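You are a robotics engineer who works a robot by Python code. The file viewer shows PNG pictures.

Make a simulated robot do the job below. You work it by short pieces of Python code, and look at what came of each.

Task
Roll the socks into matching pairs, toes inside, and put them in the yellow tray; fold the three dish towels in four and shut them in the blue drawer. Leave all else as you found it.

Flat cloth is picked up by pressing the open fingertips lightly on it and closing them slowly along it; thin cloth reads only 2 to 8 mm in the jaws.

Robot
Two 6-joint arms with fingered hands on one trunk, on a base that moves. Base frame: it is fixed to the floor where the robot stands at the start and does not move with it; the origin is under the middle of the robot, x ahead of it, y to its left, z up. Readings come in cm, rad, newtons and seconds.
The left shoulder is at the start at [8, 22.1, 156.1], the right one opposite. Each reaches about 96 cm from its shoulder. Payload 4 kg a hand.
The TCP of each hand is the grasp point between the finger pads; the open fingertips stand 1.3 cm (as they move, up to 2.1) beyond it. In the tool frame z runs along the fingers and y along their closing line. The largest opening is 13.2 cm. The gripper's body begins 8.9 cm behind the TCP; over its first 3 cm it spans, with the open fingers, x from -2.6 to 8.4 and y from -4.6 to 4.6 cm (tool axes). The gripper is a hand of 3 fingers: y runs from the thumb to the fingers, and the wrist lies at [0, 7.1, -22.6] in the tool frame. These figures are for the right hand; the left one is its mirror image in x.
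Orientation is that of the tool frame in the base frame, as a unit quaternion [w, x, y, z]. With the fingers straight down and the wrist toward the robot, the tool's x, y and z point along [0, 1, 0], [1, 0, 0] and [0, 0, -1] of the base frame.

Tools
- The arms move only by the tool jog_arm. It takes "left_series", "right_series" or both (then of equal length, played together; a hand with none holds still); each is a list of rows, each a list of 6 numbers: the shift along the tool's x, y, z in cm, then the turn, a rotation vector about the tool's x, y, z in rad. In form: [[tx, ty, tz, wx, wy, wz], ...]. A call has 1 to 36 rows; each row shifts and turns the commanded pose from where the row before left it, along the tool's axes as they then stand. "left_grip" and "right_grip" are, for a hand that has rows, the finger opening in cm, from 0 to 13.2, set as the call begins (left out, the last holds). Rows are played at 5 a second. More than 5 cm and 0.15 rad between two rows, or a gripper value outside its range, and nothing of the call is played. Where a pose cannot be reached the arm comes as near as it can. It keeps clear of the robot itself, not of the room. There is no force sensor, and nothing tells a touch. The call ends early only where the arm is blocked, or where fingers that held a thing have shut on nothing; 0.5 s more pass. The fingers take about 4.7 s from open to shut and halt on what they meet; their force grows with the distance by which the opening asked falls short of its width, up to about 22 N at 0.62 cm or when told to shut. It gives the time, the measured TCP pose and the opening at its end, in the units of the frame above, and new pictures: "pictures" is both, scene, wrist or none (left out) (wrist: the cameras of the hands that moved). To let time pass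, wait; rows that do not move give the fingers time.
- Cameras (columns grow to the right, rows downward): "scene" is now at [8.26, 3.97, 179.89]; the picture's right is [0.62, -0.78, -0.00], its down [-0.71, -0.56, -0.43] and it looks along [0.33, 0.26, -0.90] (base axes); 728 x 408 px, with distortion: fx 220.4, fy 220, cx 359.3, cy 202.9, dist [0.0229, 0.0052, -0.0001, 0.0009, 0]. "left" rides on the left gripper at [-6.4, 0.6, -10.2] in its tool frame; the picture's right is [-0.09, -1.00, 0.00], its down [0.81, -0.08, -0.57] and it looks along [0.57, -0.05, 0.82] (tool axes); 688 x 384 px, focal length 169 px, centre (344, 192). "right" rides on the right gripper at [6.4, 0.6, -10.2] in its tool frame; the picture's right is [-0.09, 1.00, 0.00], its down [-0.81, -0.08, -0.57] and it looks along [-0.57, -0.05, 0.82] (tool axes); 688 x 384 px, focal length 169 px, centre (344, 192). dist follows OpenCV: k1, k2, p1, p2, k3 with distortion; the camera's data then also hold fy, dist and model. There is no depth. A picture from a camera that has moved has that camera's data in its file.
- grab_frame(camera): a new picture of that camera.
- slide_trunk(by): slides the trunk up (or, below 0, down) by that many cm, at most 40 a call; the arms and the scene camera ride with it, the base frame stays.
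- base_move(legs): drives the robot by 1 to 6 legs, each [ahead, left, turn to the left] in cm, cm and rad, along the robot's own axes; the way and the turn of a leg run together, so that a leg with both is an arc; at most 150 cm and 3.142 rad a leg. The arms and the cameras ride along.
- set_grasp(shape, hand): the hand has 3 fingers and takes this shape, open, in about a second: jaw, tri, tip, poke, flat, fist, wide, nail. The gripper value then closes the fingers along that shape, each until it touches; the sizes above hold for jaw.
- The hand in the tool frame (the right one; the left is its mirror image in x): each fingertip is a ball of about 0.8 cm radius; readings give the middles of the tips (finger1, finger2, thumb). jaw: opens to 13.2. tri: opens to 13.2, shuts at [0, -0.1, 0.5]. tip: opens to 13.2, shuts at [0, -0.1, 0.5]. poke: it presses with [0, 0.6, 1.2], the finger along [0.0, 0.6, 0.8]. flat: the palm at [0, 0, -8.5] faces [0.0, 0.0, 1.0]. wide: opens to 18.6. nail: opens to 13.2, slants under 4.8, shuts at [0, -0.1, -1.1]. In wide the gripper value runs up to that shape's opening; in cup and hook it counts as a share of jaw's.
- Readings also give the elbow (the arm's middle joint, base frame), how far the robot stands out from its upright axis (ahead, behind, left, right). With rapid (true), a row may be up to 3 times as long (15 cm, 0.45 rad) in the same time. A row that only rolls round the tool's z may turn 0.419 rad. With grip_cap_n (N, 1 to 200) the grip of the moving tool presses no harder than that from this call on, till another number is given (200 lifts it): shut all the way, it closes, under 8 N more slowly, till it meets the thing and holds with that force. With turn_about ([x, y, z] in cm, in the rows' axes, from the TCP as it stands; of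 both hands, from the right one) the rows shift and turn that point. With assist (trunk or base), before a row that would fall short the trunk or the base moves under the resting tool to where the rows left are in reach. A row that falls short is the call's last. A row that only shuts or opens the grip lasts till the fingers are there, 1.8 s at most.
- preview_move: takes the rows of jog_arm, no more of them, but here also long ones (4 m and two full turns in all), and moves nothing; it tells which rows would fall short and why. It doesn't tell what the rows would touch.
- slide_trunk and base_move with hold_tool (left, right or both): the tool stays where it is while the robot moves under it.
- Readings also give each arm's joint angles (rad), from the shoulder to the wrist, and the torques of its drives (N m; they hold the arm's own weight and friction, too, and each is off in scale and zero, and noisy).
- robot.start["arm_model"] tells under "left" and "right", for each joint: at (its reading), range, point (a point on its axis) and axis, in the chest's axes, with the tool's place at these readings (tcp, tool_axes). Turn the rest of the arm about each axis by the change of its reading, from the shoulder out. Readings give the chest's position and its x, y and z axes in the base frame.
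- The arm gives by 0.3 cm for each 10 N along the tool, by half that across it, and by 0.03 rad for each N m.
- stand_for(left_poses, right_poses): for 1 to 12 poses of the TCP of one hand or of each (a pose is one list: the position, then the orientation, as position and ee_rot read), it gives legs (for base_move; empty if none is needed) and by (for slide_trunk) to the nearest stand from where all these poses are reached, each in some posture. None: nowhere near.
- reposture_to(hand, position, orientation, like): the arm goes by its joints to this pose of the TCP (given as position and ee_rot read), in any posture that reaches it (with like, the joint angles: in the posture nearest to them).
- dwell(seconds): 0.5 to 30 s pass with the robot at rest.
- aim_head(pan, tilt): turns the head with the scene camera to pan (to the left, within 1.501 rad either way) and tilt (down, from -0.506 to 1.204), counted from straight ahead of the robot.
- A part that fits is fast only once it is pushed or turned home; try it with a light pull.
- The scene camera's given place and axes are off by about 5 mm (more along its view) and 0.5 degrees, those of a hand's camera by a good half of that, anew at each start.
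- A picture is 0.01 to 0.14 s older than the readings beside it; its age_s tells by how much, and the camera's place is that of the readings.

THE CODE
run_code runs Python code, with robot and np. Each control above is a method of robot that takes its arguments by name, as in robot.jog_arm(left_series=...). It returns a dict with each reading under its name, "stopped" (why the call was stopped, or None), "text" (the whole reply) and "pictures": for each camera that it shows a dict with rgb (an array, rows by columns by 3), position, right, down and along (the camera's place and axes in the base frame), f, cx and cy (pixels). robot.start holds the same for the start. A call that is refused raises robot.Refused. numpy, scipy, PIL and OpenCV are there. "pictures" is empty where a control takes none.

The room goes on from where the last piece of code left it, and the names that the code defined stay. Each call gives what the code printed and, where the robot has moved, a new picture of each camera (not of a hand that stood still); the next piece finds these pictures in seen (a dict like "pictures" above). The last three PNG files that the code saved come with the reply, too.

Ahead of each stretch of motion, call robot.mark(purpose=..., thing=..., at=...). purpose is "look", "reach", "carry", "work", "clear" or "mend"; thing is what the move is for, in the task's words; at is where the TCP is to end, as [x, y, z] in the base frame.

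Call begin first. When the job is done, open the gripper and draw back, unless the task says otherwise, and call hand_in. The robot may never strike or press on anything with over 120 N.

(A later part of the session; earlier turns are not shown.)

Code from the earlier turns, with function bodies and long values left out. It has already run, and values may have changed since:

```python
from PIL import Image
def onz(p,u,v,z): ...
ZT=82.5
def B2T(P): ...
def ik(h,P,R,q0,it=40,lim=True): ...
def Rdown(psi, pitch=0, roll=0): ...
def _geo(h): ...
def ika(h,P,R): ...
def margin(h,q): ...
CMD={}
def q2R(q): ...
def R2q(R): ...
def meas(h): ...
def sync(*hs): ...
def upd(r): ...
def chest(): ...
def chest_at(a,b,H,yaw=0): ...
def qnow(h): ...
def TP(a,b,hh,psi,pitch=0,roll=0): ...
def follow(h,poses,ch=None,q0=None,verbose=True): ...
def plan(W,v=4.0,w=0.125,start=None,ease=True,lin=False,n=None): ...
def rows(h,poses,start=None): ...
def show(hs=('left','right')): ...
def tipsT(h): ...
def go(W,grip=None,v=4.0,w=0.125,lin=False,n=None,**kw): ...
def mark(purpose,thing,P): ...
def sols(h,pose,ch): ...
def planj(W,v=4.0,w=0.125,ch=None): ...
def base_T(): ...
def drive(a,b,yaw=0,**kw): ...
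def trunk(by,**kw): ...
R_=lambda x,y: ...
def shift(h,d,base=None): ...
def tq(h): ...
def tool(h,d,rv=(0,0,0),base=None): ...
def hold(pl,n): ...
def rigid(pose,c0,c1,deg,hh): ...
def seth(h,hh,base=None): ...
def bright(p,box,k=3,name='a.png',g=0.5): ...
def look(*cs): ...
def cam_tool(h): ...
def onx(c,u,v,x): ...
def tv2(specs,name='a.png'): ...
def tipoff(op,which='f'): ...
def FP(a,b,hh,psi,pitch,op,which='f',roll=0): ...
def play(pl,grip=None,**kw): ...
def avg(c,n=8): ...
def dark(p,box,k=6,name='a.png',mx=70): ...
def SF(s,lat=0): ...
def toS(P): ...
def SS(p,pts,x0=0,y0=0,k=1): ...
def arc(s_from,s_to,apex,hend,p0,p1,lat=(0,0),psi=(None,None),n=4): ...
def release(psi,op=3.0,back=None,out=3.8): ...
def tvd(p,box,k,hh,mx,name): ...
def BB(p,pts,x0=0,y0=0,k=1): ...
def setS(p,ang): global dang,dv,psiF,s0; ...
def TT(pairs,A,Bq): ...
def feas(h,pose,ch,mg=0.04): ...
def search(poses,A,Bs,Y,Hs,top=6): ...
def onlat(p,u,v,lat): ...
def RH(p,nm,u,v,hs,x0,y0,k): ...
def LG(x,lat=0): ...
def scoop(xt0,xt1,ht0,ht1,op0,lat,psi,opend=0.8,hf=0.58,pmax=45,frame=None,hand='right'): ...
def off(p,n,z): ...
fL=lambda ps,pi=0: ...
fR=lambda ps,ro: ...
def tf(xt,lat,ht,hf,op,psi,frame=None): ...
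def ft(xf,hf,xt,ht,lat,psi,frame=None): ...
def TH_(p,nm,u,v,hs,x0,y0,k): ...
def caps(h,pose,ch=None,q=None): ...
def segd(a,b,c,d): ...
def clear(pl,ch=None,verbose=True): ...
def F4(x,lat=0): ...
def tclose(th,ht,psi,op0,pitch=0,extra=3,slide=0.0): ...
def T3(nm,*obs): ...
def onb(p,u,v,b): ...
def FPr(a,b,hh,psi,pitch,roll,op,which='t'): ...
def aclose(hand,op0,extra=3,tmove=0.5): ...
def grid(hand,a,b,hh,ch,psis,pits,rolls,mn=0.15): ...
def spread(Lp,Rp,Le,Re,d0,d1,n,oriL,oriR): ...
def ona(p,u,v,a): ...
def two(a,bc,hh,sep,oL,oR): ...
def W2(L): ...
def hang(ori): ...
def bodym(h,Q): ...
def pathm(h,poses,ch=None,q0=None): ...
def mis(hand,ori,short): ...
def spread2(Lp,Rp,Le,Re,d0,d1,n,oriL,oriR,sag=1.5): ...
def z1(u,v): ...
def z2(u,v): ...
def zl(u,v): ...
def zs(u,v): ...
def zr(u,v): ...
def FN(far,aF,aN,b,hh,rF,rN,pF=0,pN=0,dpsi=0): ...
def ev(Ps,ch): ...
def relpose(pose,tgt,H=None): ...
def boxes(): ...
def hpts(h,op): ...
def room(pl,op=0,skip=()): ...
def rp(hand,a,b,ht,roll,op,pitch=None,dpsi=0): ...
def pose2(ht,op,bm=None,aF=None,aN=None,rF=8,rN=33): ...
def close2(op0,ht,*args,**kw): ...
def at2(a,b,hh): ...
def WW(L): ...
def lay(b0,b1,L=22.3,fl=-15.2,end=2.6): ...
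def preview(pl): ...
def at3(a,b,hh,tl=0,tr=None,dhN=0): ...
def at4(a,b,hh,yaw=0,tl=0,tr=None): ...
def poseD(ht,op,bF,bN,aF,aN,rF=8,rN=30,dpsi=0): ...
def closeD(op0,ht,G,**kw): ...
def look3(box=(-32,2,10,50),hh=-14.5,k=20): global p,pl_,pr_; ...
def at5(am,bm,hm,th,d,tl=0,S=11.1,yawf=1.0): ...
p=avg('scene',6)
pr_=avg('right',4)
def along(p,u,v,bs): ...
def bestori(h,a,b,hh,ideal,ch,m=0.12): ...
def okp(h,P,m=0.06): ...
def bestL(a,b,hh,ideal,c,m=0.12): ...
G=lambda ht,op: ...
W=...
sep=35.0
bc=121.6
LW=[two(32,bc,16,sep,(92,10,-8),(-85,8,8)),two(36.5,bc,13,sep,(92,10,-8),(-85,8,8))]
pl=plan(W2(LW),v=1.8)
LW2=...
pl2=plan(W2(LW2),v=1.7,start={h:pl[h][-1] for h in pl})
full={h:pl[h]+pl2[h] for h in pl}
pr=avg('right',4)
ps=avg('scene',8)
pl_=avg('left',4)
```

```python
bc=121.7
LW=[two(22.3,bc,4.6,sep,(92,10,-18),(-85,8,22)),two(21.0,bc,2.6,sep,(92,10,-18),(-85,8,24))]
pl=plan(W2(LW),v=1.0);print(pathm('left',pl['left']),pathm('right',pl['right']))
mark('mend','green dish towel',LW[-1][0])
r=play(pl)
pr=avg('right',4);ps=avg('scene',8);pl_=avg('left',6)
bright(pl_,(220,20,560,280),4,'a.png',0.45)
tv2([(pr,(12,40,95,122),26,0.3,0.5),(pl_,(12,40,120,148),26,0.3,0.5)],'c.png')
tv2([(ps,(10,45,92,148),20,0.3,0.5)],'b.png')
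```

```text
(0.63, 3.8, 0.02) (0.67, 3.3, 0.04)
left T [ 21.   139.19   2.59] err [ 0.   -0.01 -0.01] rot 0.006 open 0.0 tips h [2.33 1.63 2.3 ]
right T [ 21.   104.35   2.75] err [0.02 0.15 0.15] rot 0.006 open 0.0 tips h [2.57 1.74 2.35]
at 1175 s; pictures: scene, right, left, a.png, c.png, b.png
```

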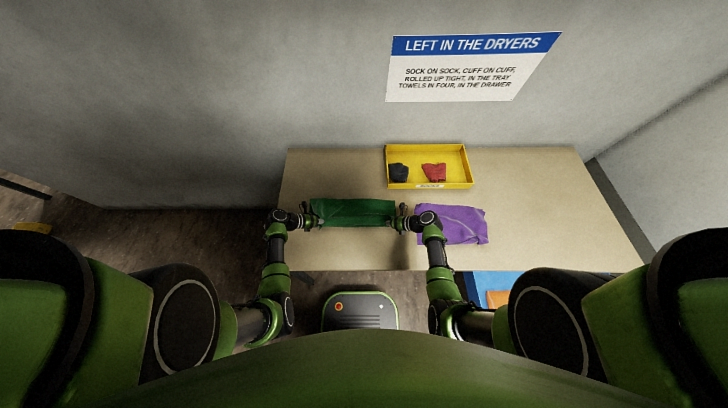

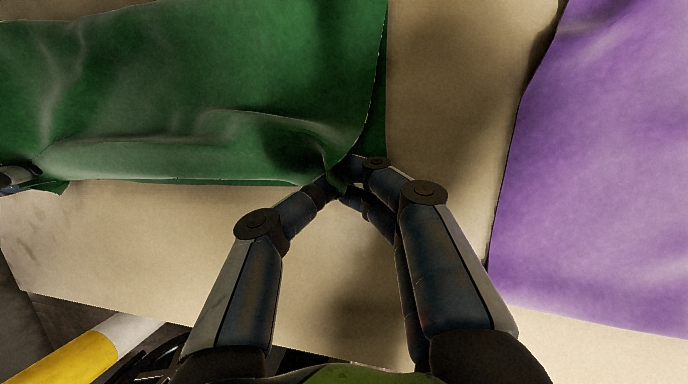

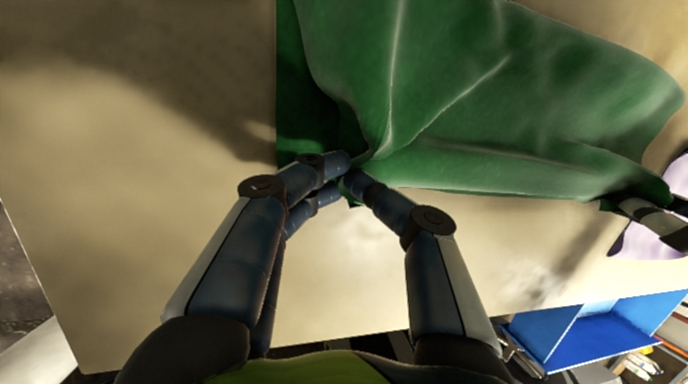

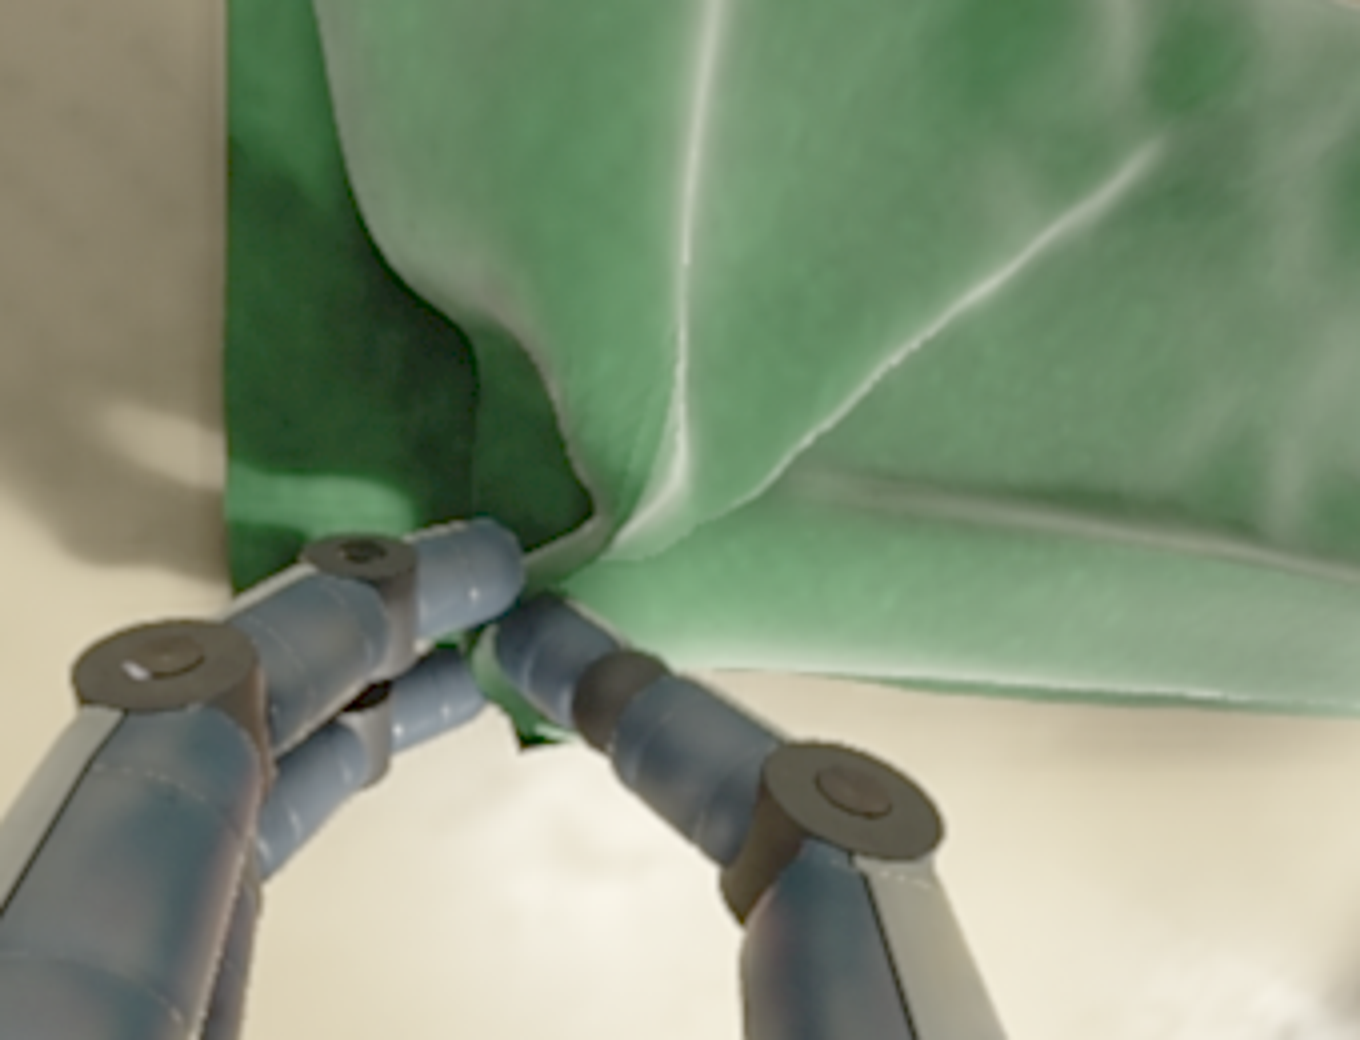

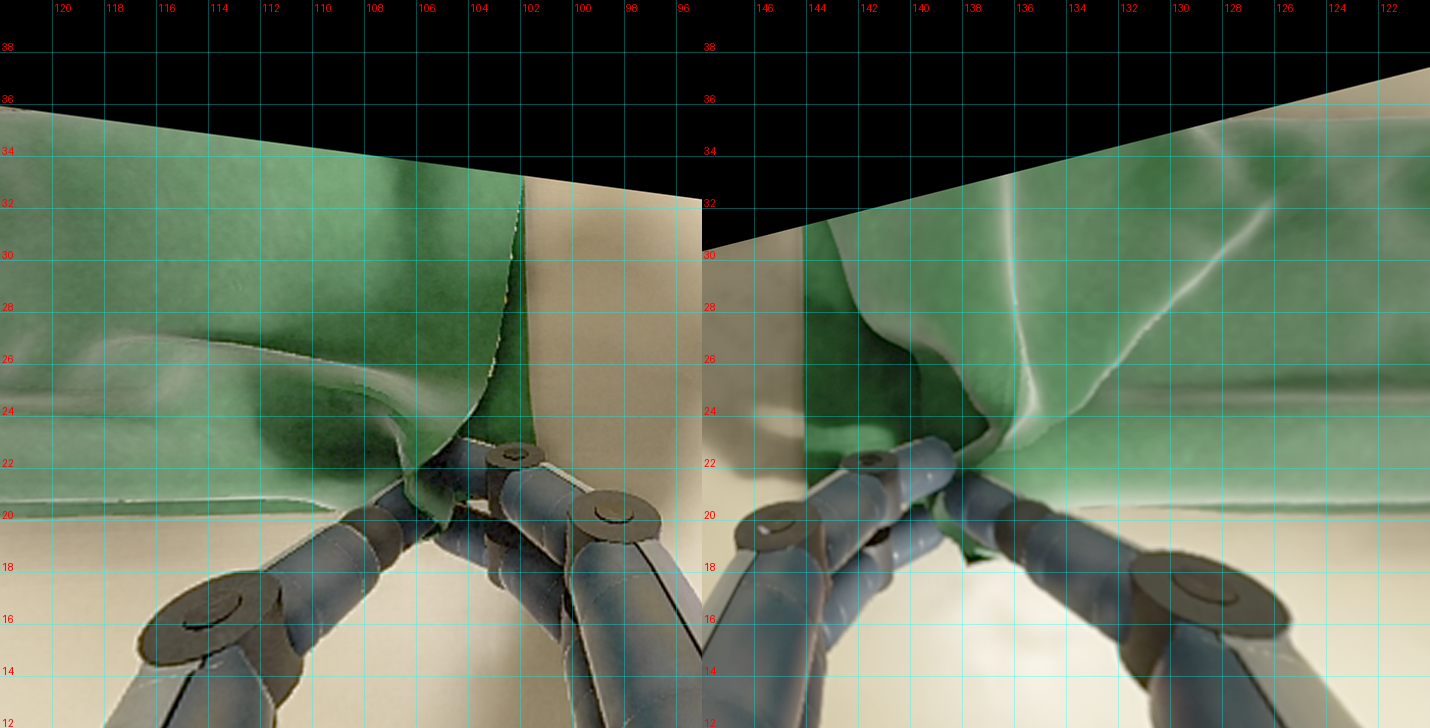

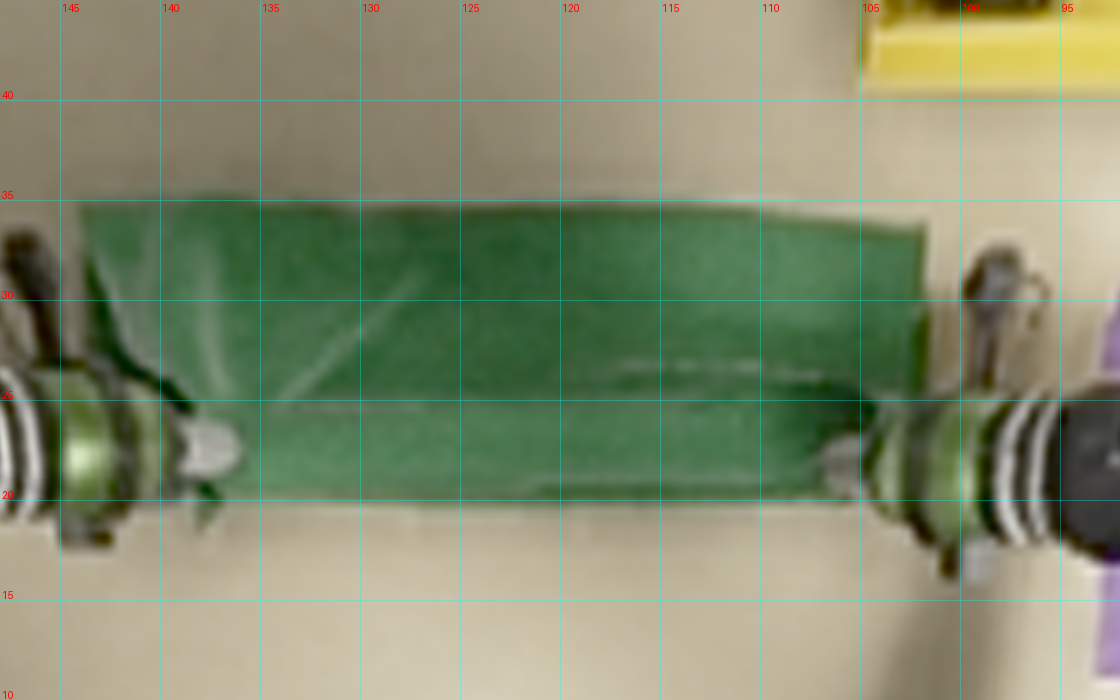

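```python
oLe=(92,10,-18);oRe=(-85,8,24)
Wl=[TP(20.9,140.6,2.6,*oLe),TP(20.8,141.8,2.9,*oLe),TP(20,142.8,5.3,*oLe),TP(19.5,141,11,92,8,-14)]
Wr=[TP(20.8,103.4,2.6,*oRe),TP(19.6,102,2.6,*oRe),TP(16.5,100.6,3.7,*oRe),TP(15.5,102,10,-87,6,24)]
pl=plan({'left':Wl,'right':Wr},v=[0.4,0.6,1.2,2.5]);print(pathm('left',pl['left']),pathm('right',pl['right']))
mark('clear','green dish towel',Wr[-1])
r=play(pl,grip={'left':3.5,'right':3.5})
pr=avg('right',5);ps=avg('scene',10);pl_=avg('left',6)
bright(pl_,(220,0,560,260),4,'a.png',0.45)
tv2([(pr,(12,40,95,122),26,0.3,0.5),(pl_,(12,40,120,148),26,0.3,0.5)],'c.png')
tv2([(ps,(10,45,92,148),20,0.3,0.5)],'b.png')
```

```text
(0.44, 3.1, 0.09) (0.63, 1.9, 0.12)
left T [ 19.49 141.09  10.94] err [ 0.    0.09 -0.06] rot 0.005 open 3.43 tips h [10.41  9.78 10.93]
right T [ 15.56 102.09  10.03] err [0.07 0.09 0.03] rot 0.003 open 3.41 tips h [9.72 8.71 9.92]
at 1179 s; pictures: scene, right, left, a.png, c.png, b.png
```

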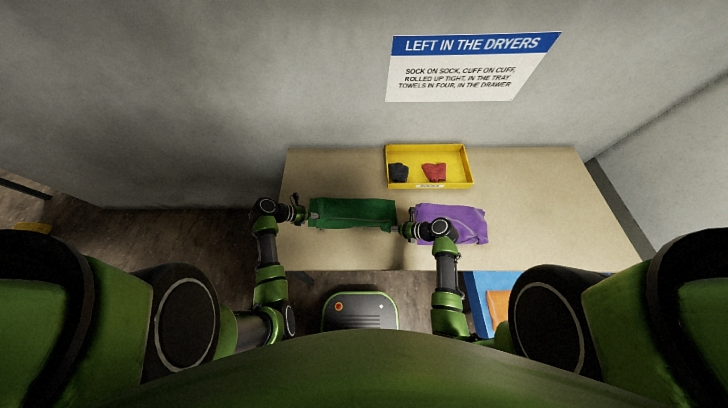

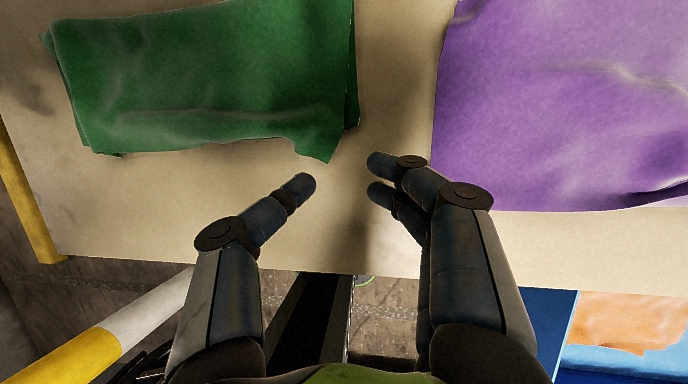

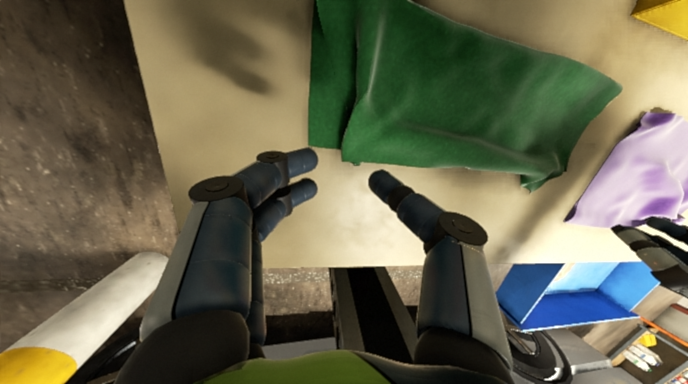

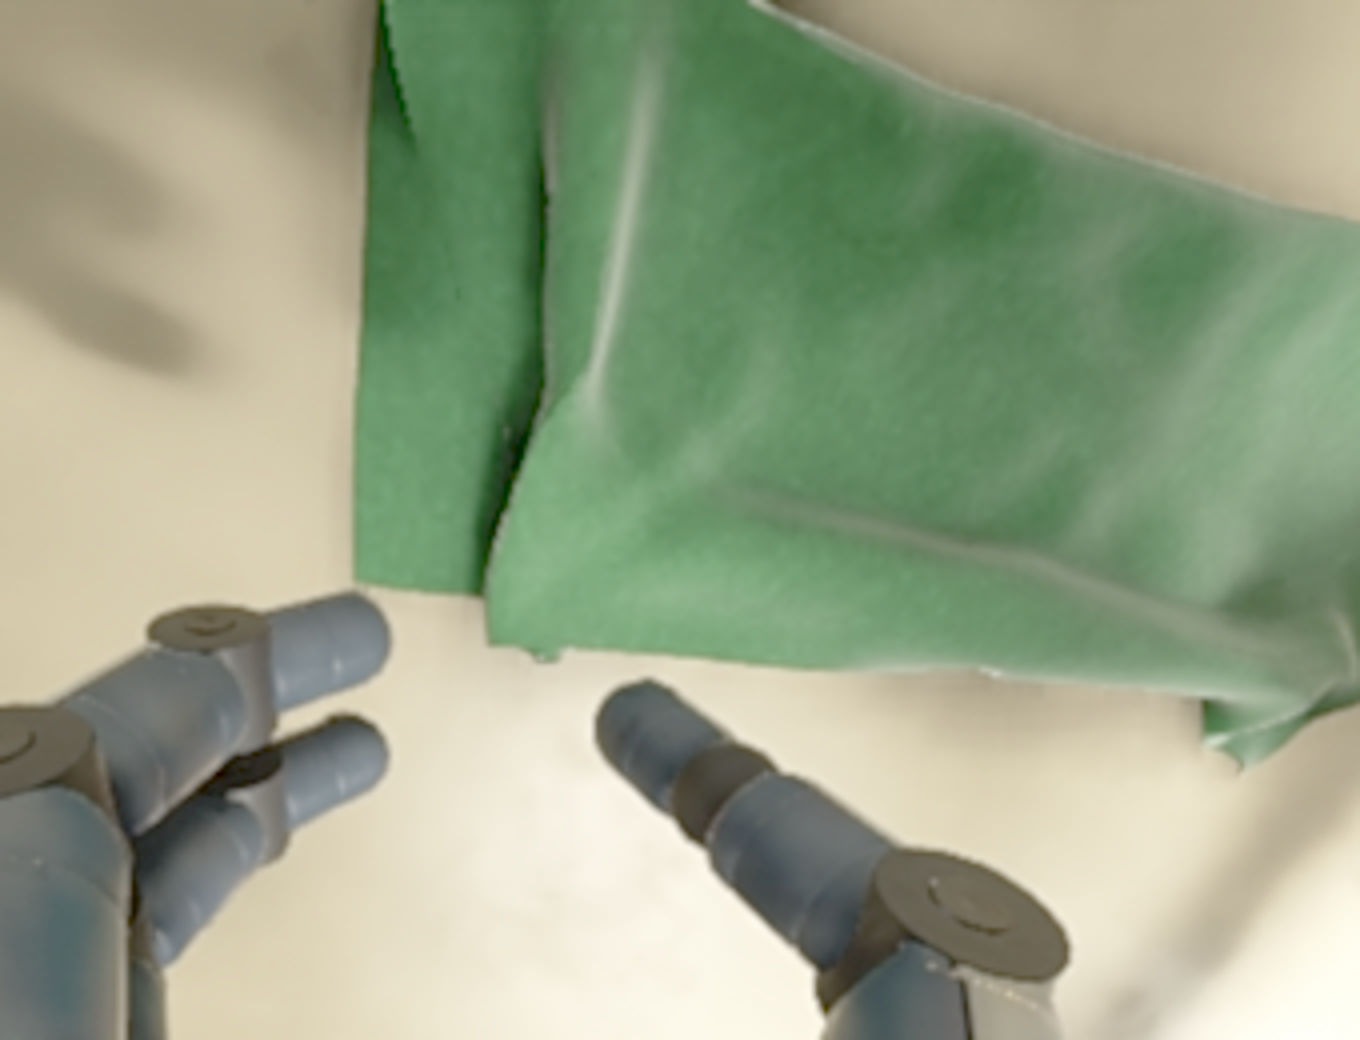

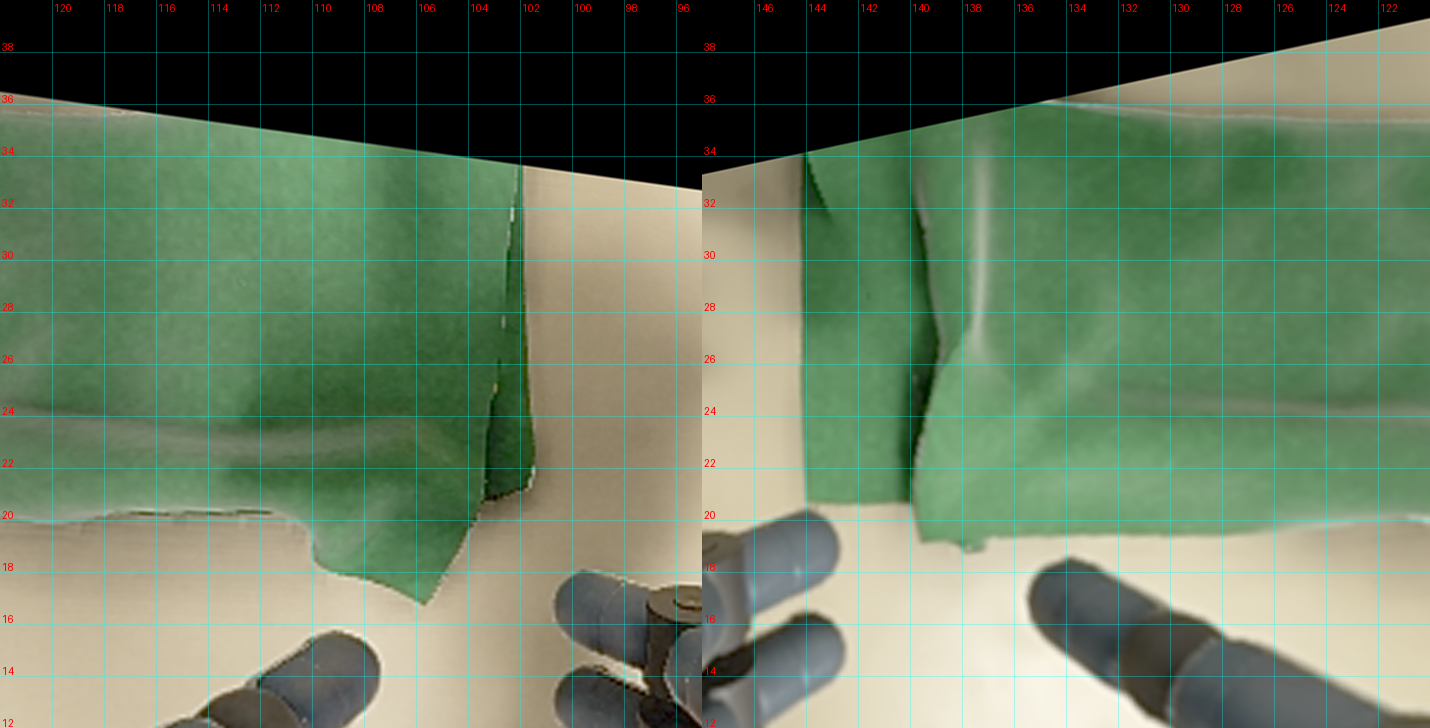

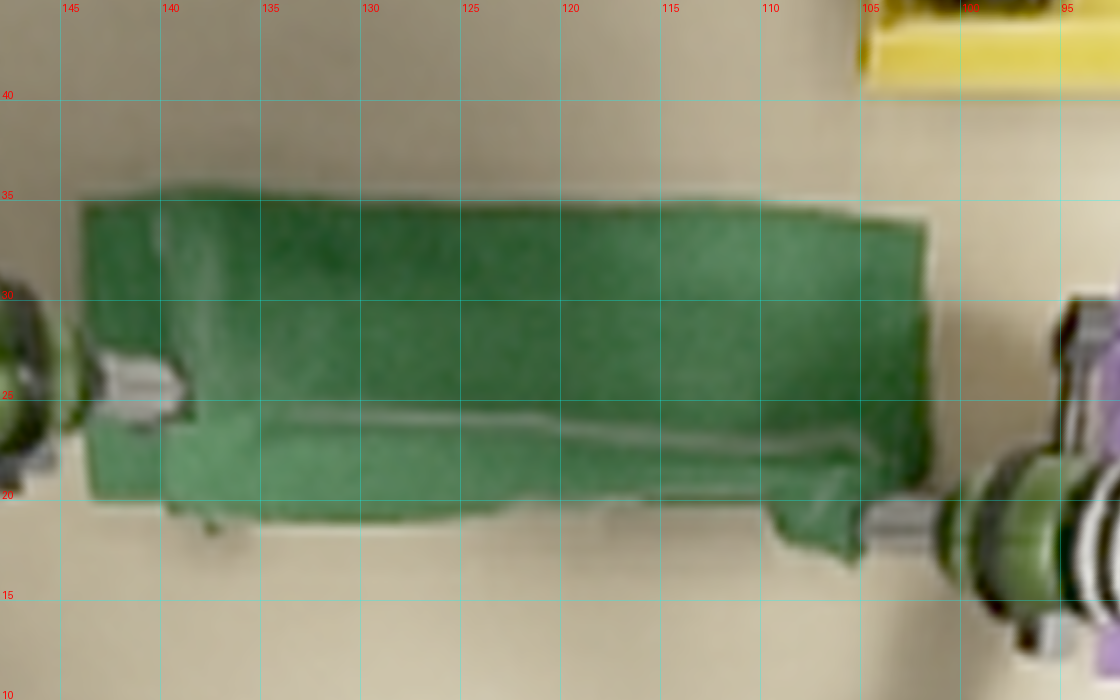

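```python
stand=(-33,132.5,-0.28);bm=122.6;aF=32.9;aN=22.4
c=chest_at(stand[0],stand[1],144,stand[2])
print(ev([pose2(0.45,4.5,bm,aF,aN,8,31),pose2(9,4.5,bm,aF,aN,8,31),pose2(25,0,bm,aF-8,aN-8,8,31)],c))
pre=pose2(9,4.5,bm,aF,aN,8,31);rel={h:relpose(pre[h],stand,144.1) for h in pre}
print([B2T(rel[h][0]).round(1) for h in rel])
pl=plan({h:[shift(h,[2,-2 if h=='left' else 2,5]),rel[h]] for h in rel},v=3);print(pathm('left',pl['left']),pathm('right',pl['right']));c_=clear(pl)
assert c_[0]>1.2
mark('reach','green dish towel',pose2(0.5,4.5,bm,aF,aN,8,31)['left'])
r=play(pl,grip={'left':4.5,'right':4.5})
r=drive(*stand);print(r['stopped']);trunk(-12);show()
pr=avg('right',4);ps=avg('scene',6);pl_=avg('left',4)
tv2([(pr,(10,42,96,148),15,0.3,0.55),(pl_,(10,42,96,148),15,0.3,0.55)],'c.png')
tv2([(ps,(8,42,92,148),18,0.3,0.6)],'b.png')
```

```text
(0.22974166495008852, np.float64(2.6))
[array([ 39.1, 127.9,  21.5]), array([ 28.9, 124.9,  21.7])]
(0.4, 3.2, 0.12) (0.6, 2.1, 0.09)
clearance (np.float64(2.6), 11, 'body', 'cam')
left T [ 39.01 128.03  21.48] err [-0.08  0.15 -0.  ] rot 0.002 open 4.39 tips h [21.26 20.87 21.  ]
right T [ 28.79 125.02  21.68] err [-0.06  0.12  0.02] rot 0.006 open 4.37 tips h [22.18 20.85 21.05]
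base [-32.54 132.38  -0.28]
None
chest [34.95, 123.76, 144.11]
left T [ 33.08 122.96   9.54] err [0. 0. 0.] rot 0.000 open 4.39 tips h [9.32 8.92 9.07]
right T [ 22.39 122.88   9.76] err [0. 0. 0.] rot 0.000 open 4.37 tips h [10.26  8.92  9.14]
at 1186 s; pictures: scene, right, left, c.png, b.png
```

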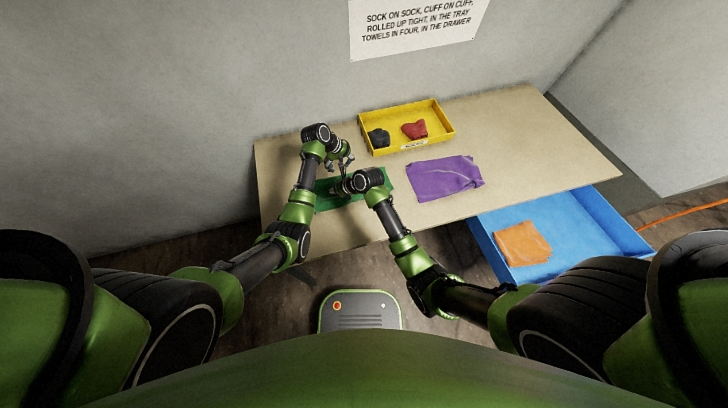

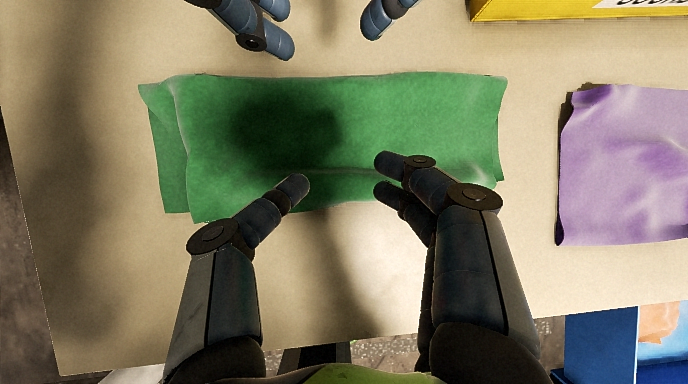

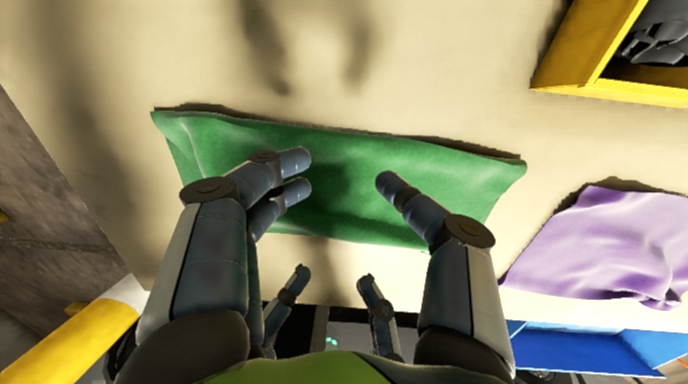

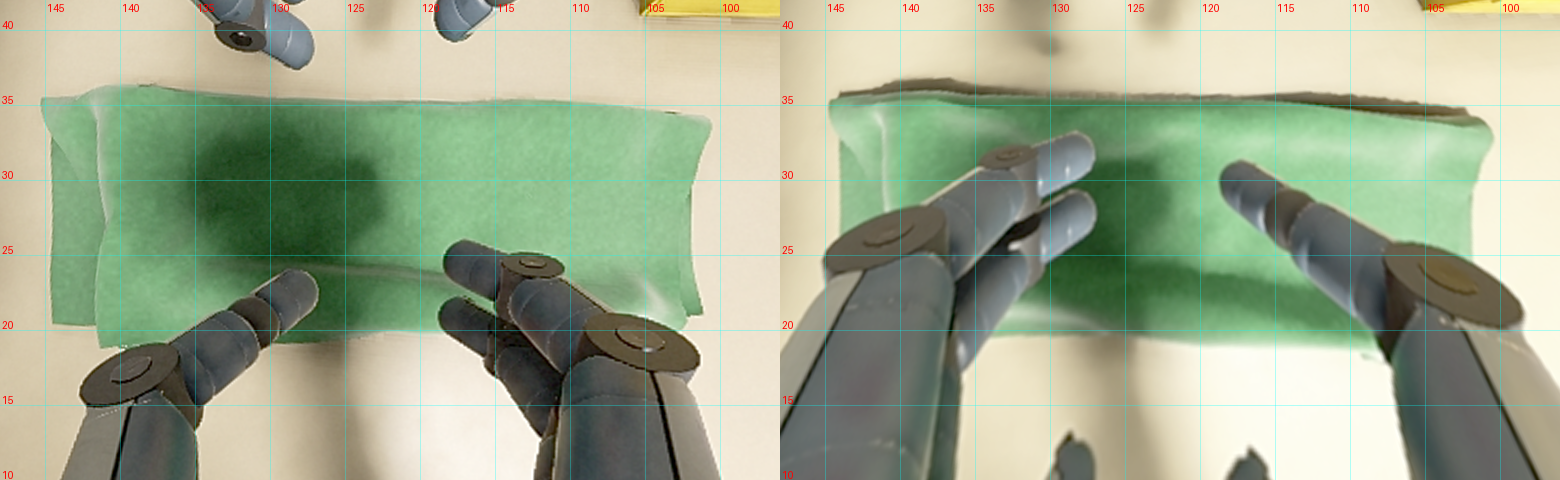

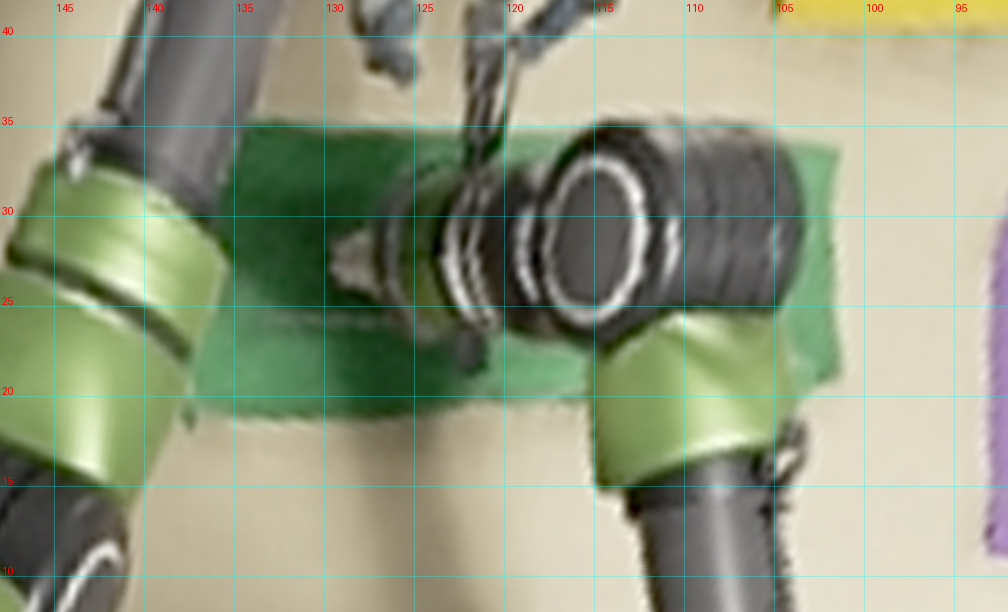

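```python
import datetime,inspect,linecache
show()
```

```text
left T [ 33.08 122.96   9.54] err [0. 0. 0.] rot 0.000 open 4.39 tips h [9.32 8.92 9.07]
right T [ 22.39 122.88   9.76] err [0. 0. 0.] rot 0.000 open 4.37 tips h [10.26  8.92  9.14]
at 1186 s; pictures: none, as the robot has not moved
```

```python
look3((10,45,95,150),-0.2,14)
Image.fromarray(p['rgb']).resize((1456,816)).save('b.png')
```

```text
at 1186 s; pictures: a.png, c.png, b.png
```

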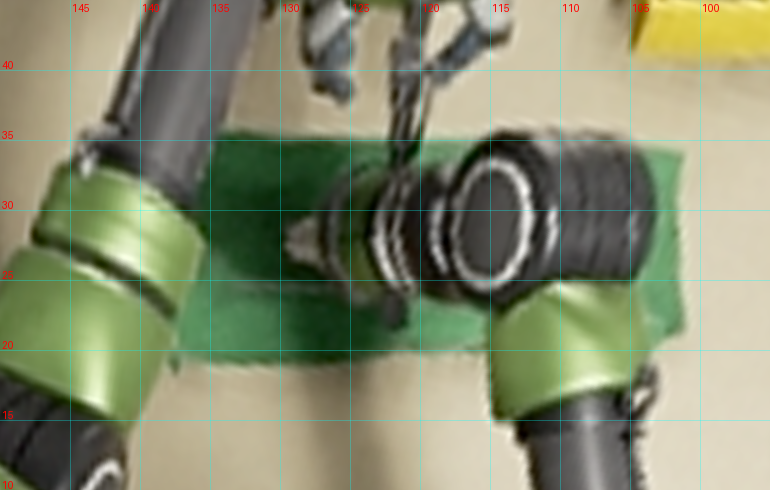

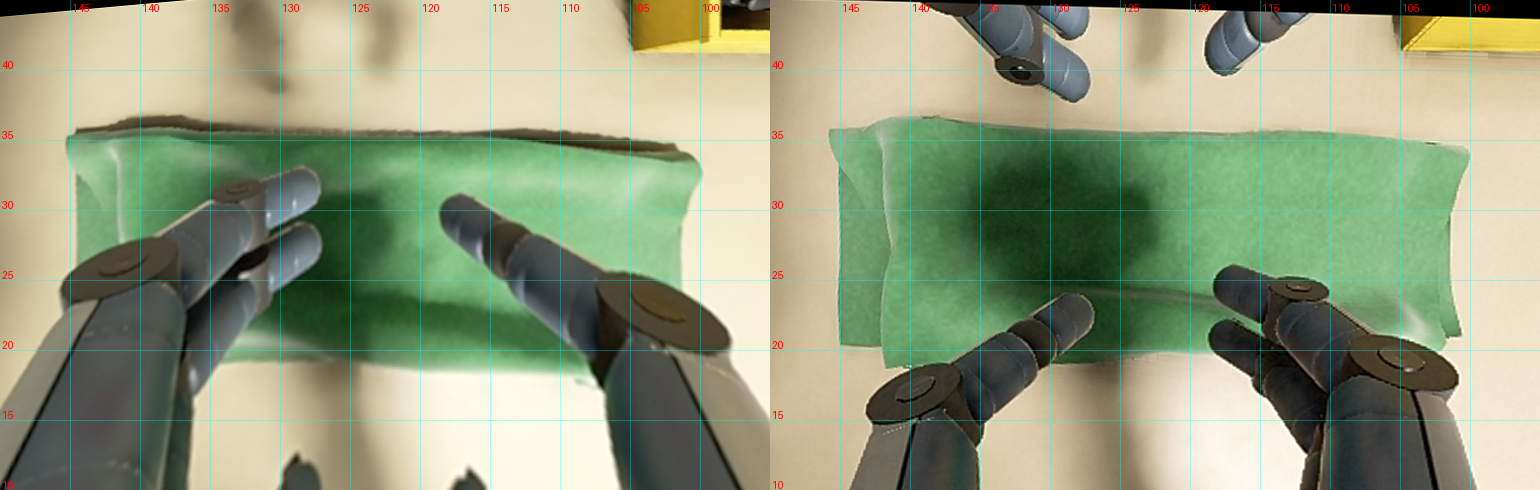

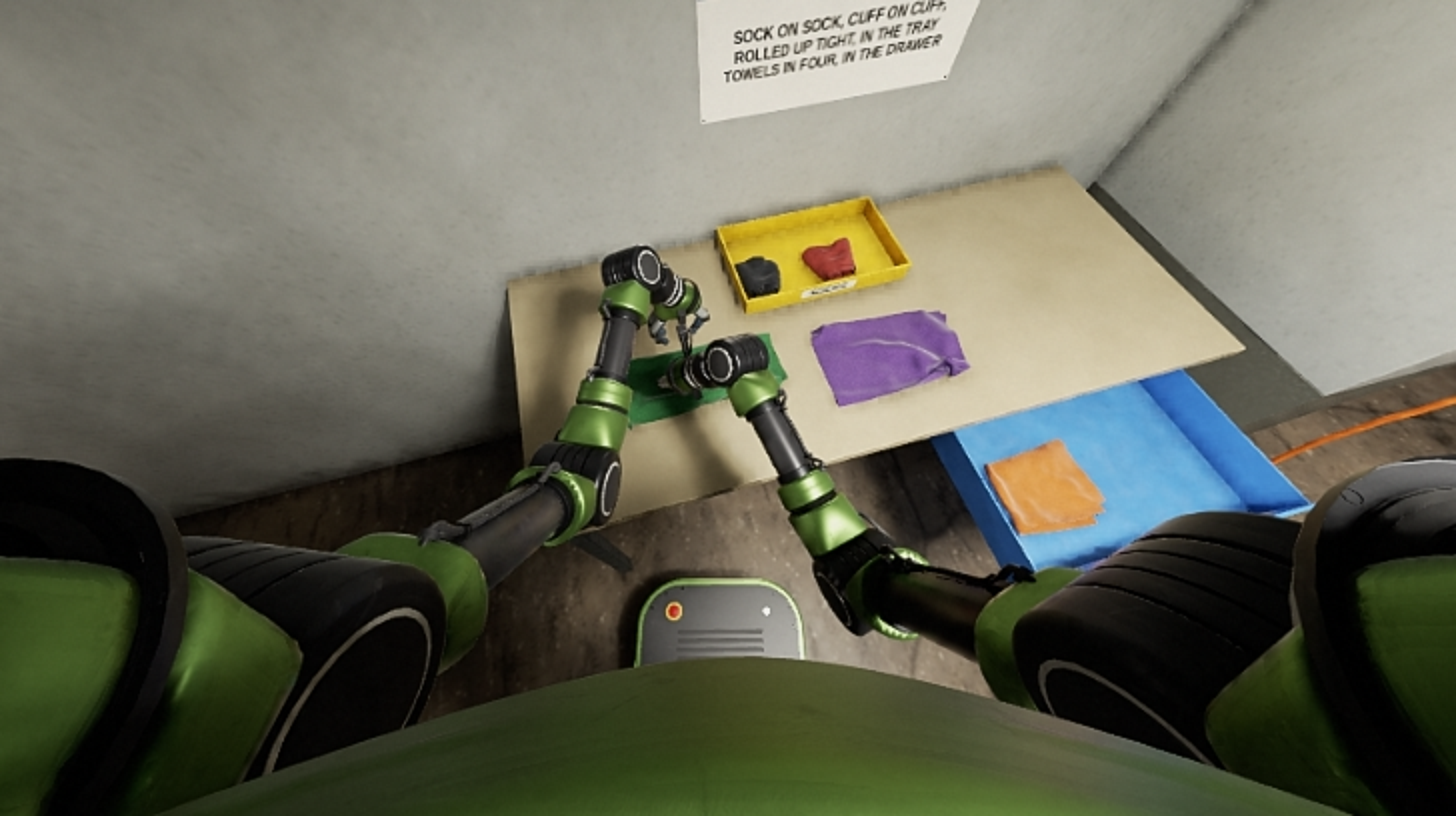

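```python
bm=122.7;aF=32.9;aN=22.4
A=[pose2(3.4,4.5,bm,aF,aN,8,31),pose2(0.5,4.5,bm,aF,aN,8,31)]
mark('reach','green dish towel',A[-1]['left'])
play(plan(WW(A),v=[2,0.8]));show()
mark('work','green dish towel',A[-1]['left'])
play(close2(4.5,0.45,bm,aF,aN,8,31),grip={'left':0,'right':0},grip_cap_n=14);show()
go({h:[shift(h,[0,0,1.5]),shift(h,[0,0,7])] for h in CMD},v=[0.6,1.6]);show()
look3((10,45,95,150),-0.2,14)
Image.fromarray(np.hstack([pl_['rgb'],pr_['rgb']])).save('b.png')
```

```text
left T [ 32.78 122.78   1.15] err [-0.05  0.05  0.09] rot 0.006 open 4.42 tips h [0.93 0.54 0.67]
right T [ 22.14 122.66   1.36] err [-0.02 -0.03  0.14] rot 0.005 open 4.39 tips h [1.87 0.52 0.77]
left T [ 32.78 122.78   1.15] err [-0.05  0.05  0.09] rot 0.006 open 4.42 tips h [0.93 0.54 0.67]
right T [ 22.14 122.66   1.36] err [-0.02 -0.03  0.14] rot 0.005 open 4.39 tips h [1.87 0.52 0.77]
left T [ 32.78 122.78   1.12] err [-0.05  0.05  0.11] rot 0.005 open 0.08 tips h [0.69 0.5  0.64]
right T [ 22.24 122.72   1.42] err [0.09 0.02 0.25] rot 0.007 open 0.0 tips h [1.5  0.59 0.94]
left T [ 32.78 122.78   1.12] err [-0.05  0.05  0.11] rot 0.005 open 0.08 tips h [0.69 0.5  0.64]
right T [ 22.24 122.72   1.42] err [0.09 0.02 0.25] rot 0.007 open 0.0 tips h [1.5  0.59 0.94]
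left T [ 32.79 122.79   7.96] err [-0.04  0.05 -0.05] rot 0.006 open 0.08 tips h [7.53 7.35 7.48]
right T [ 22.17 122.68   8.06] err [ 0.02 -0.01 -0.11] rot 0.003 open 0.0 tips h [8.19 7.25 7.58]
left T [ 32.79 122.79   7.96] err [-0.04  0.05 -0.05] rot 0.006 open 0.08 tips h [7.53 7.35 7.48]
right T [ 22.17 122.68   8.06] err [ 0.02 -0.01 -0.11] rot 0.003 open 0.0 tips h [8.19 7.25 7.58]
at 1195 s; pictures: scene, right, left, a.png, c.png, b.png
```

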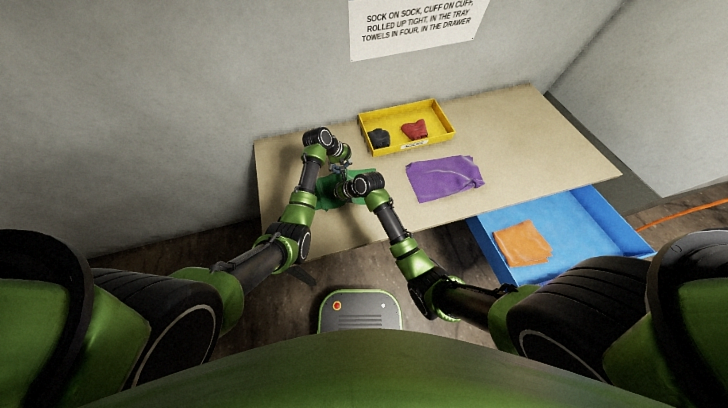

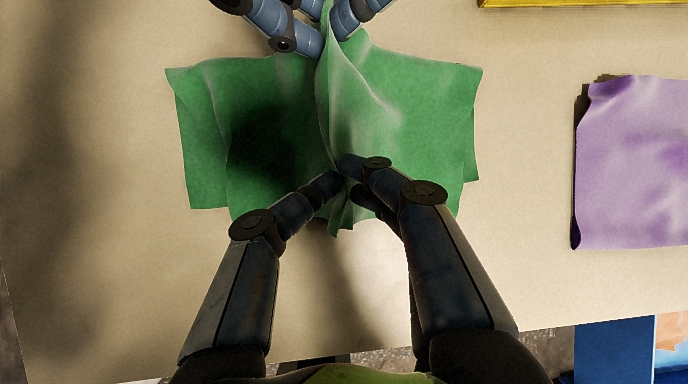

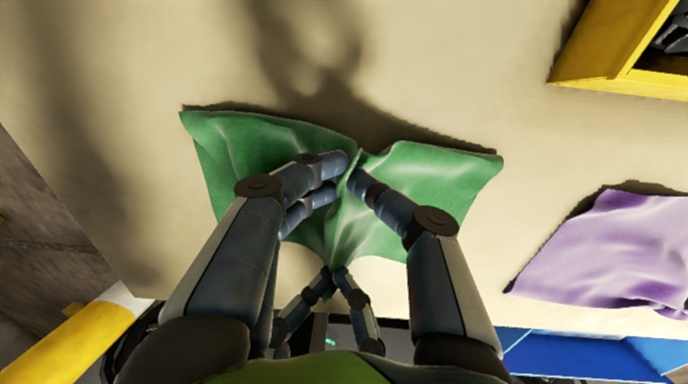

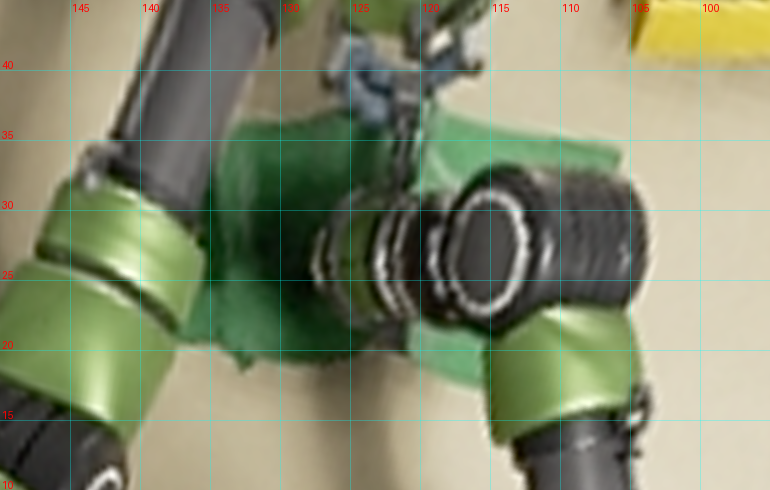

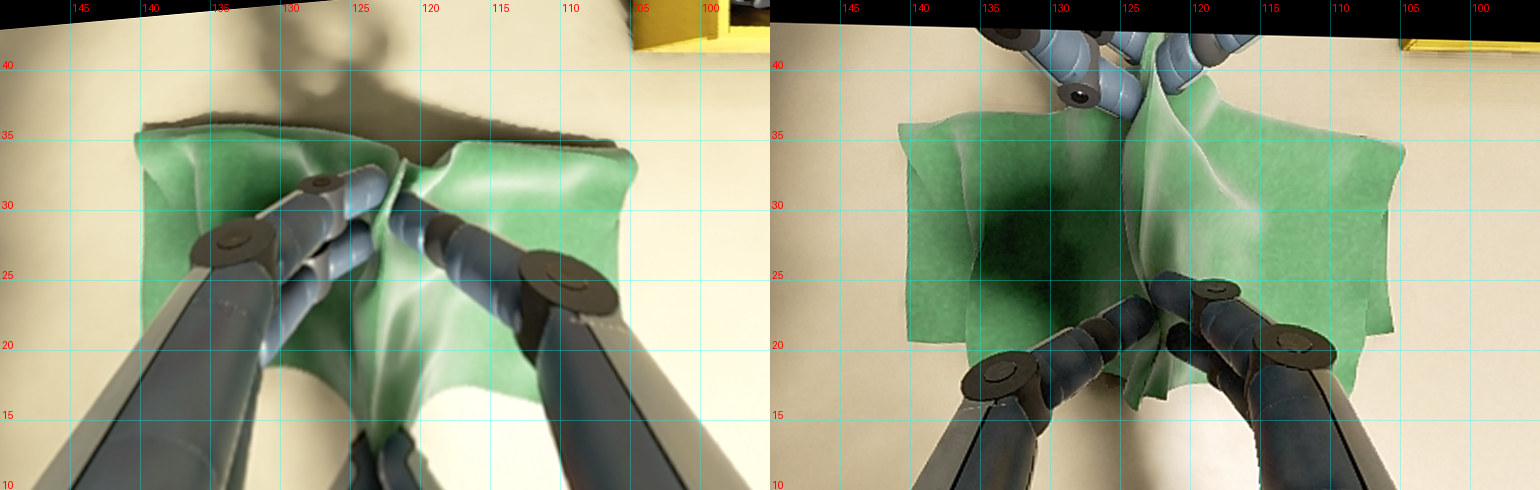

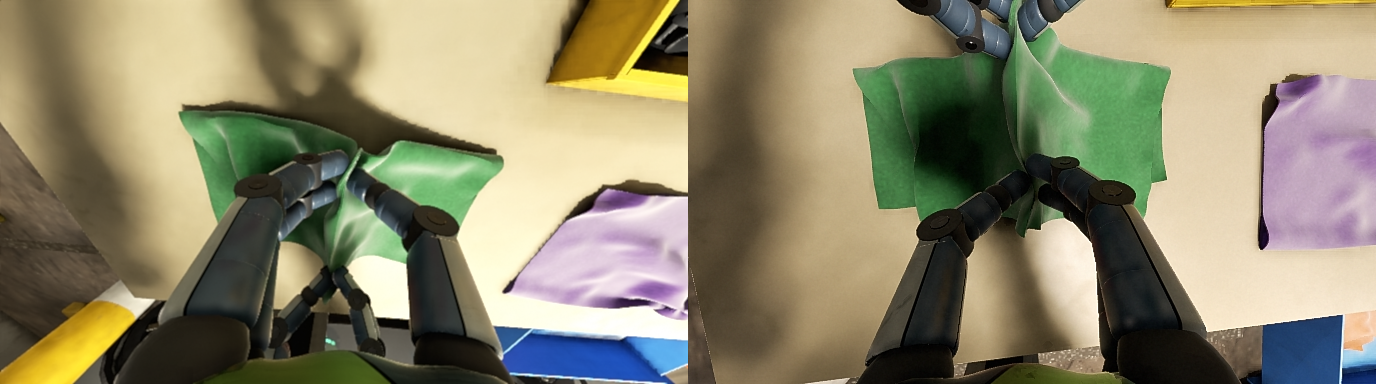

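```python
ORI={h:CMD[h][1] for h in CMD};OFF={h:B2T(CMD[h][0])-B2T(CMD['left'][0]) for h in CMD}
print(OFF)
W=WW([at2(32.8,122.7,16),at2(32.8,122.7,27)])
mark('carry','green dish towel',W['left'][-1])
go(W,v=[2,2.2]);show()
p=avg('scene',4);pl_=avg('left',3);pr_=avg('right',3)
Image.fromarray(np.hstack([pl_['rgb'],pr_['rgb']])).save('b.png')
```

```text
{'left': array([0., 0., 0.]), 'right': array([-10.68,  -0.05,   0.16])}
left T [ 32.79 122.76  26.86] err [-0.    0.06 -0.14] rot 0.005 open 0.08 tips h [26.43 26.24 26.38]
right T [ 22.09 122.62  27.  ] err [-0.03 -0.03 -0.16] rot 0.003 open 0.0 tips h [27.13 26.19 26.52]
left T [ 32.79 122.76  26.86] err [-0.    0.06 -0.14] rot 0.005 open 0.08 tips h [26.43 26.24 26.38]
right T [ 22.09 122.62  27.  ] err [-0.03 -0.03 -0.16] rot 0.003 open 0.0 tips h [27.13 26.19 26.52]
at 1199 s; pictures: scene, right, left, b.png
```

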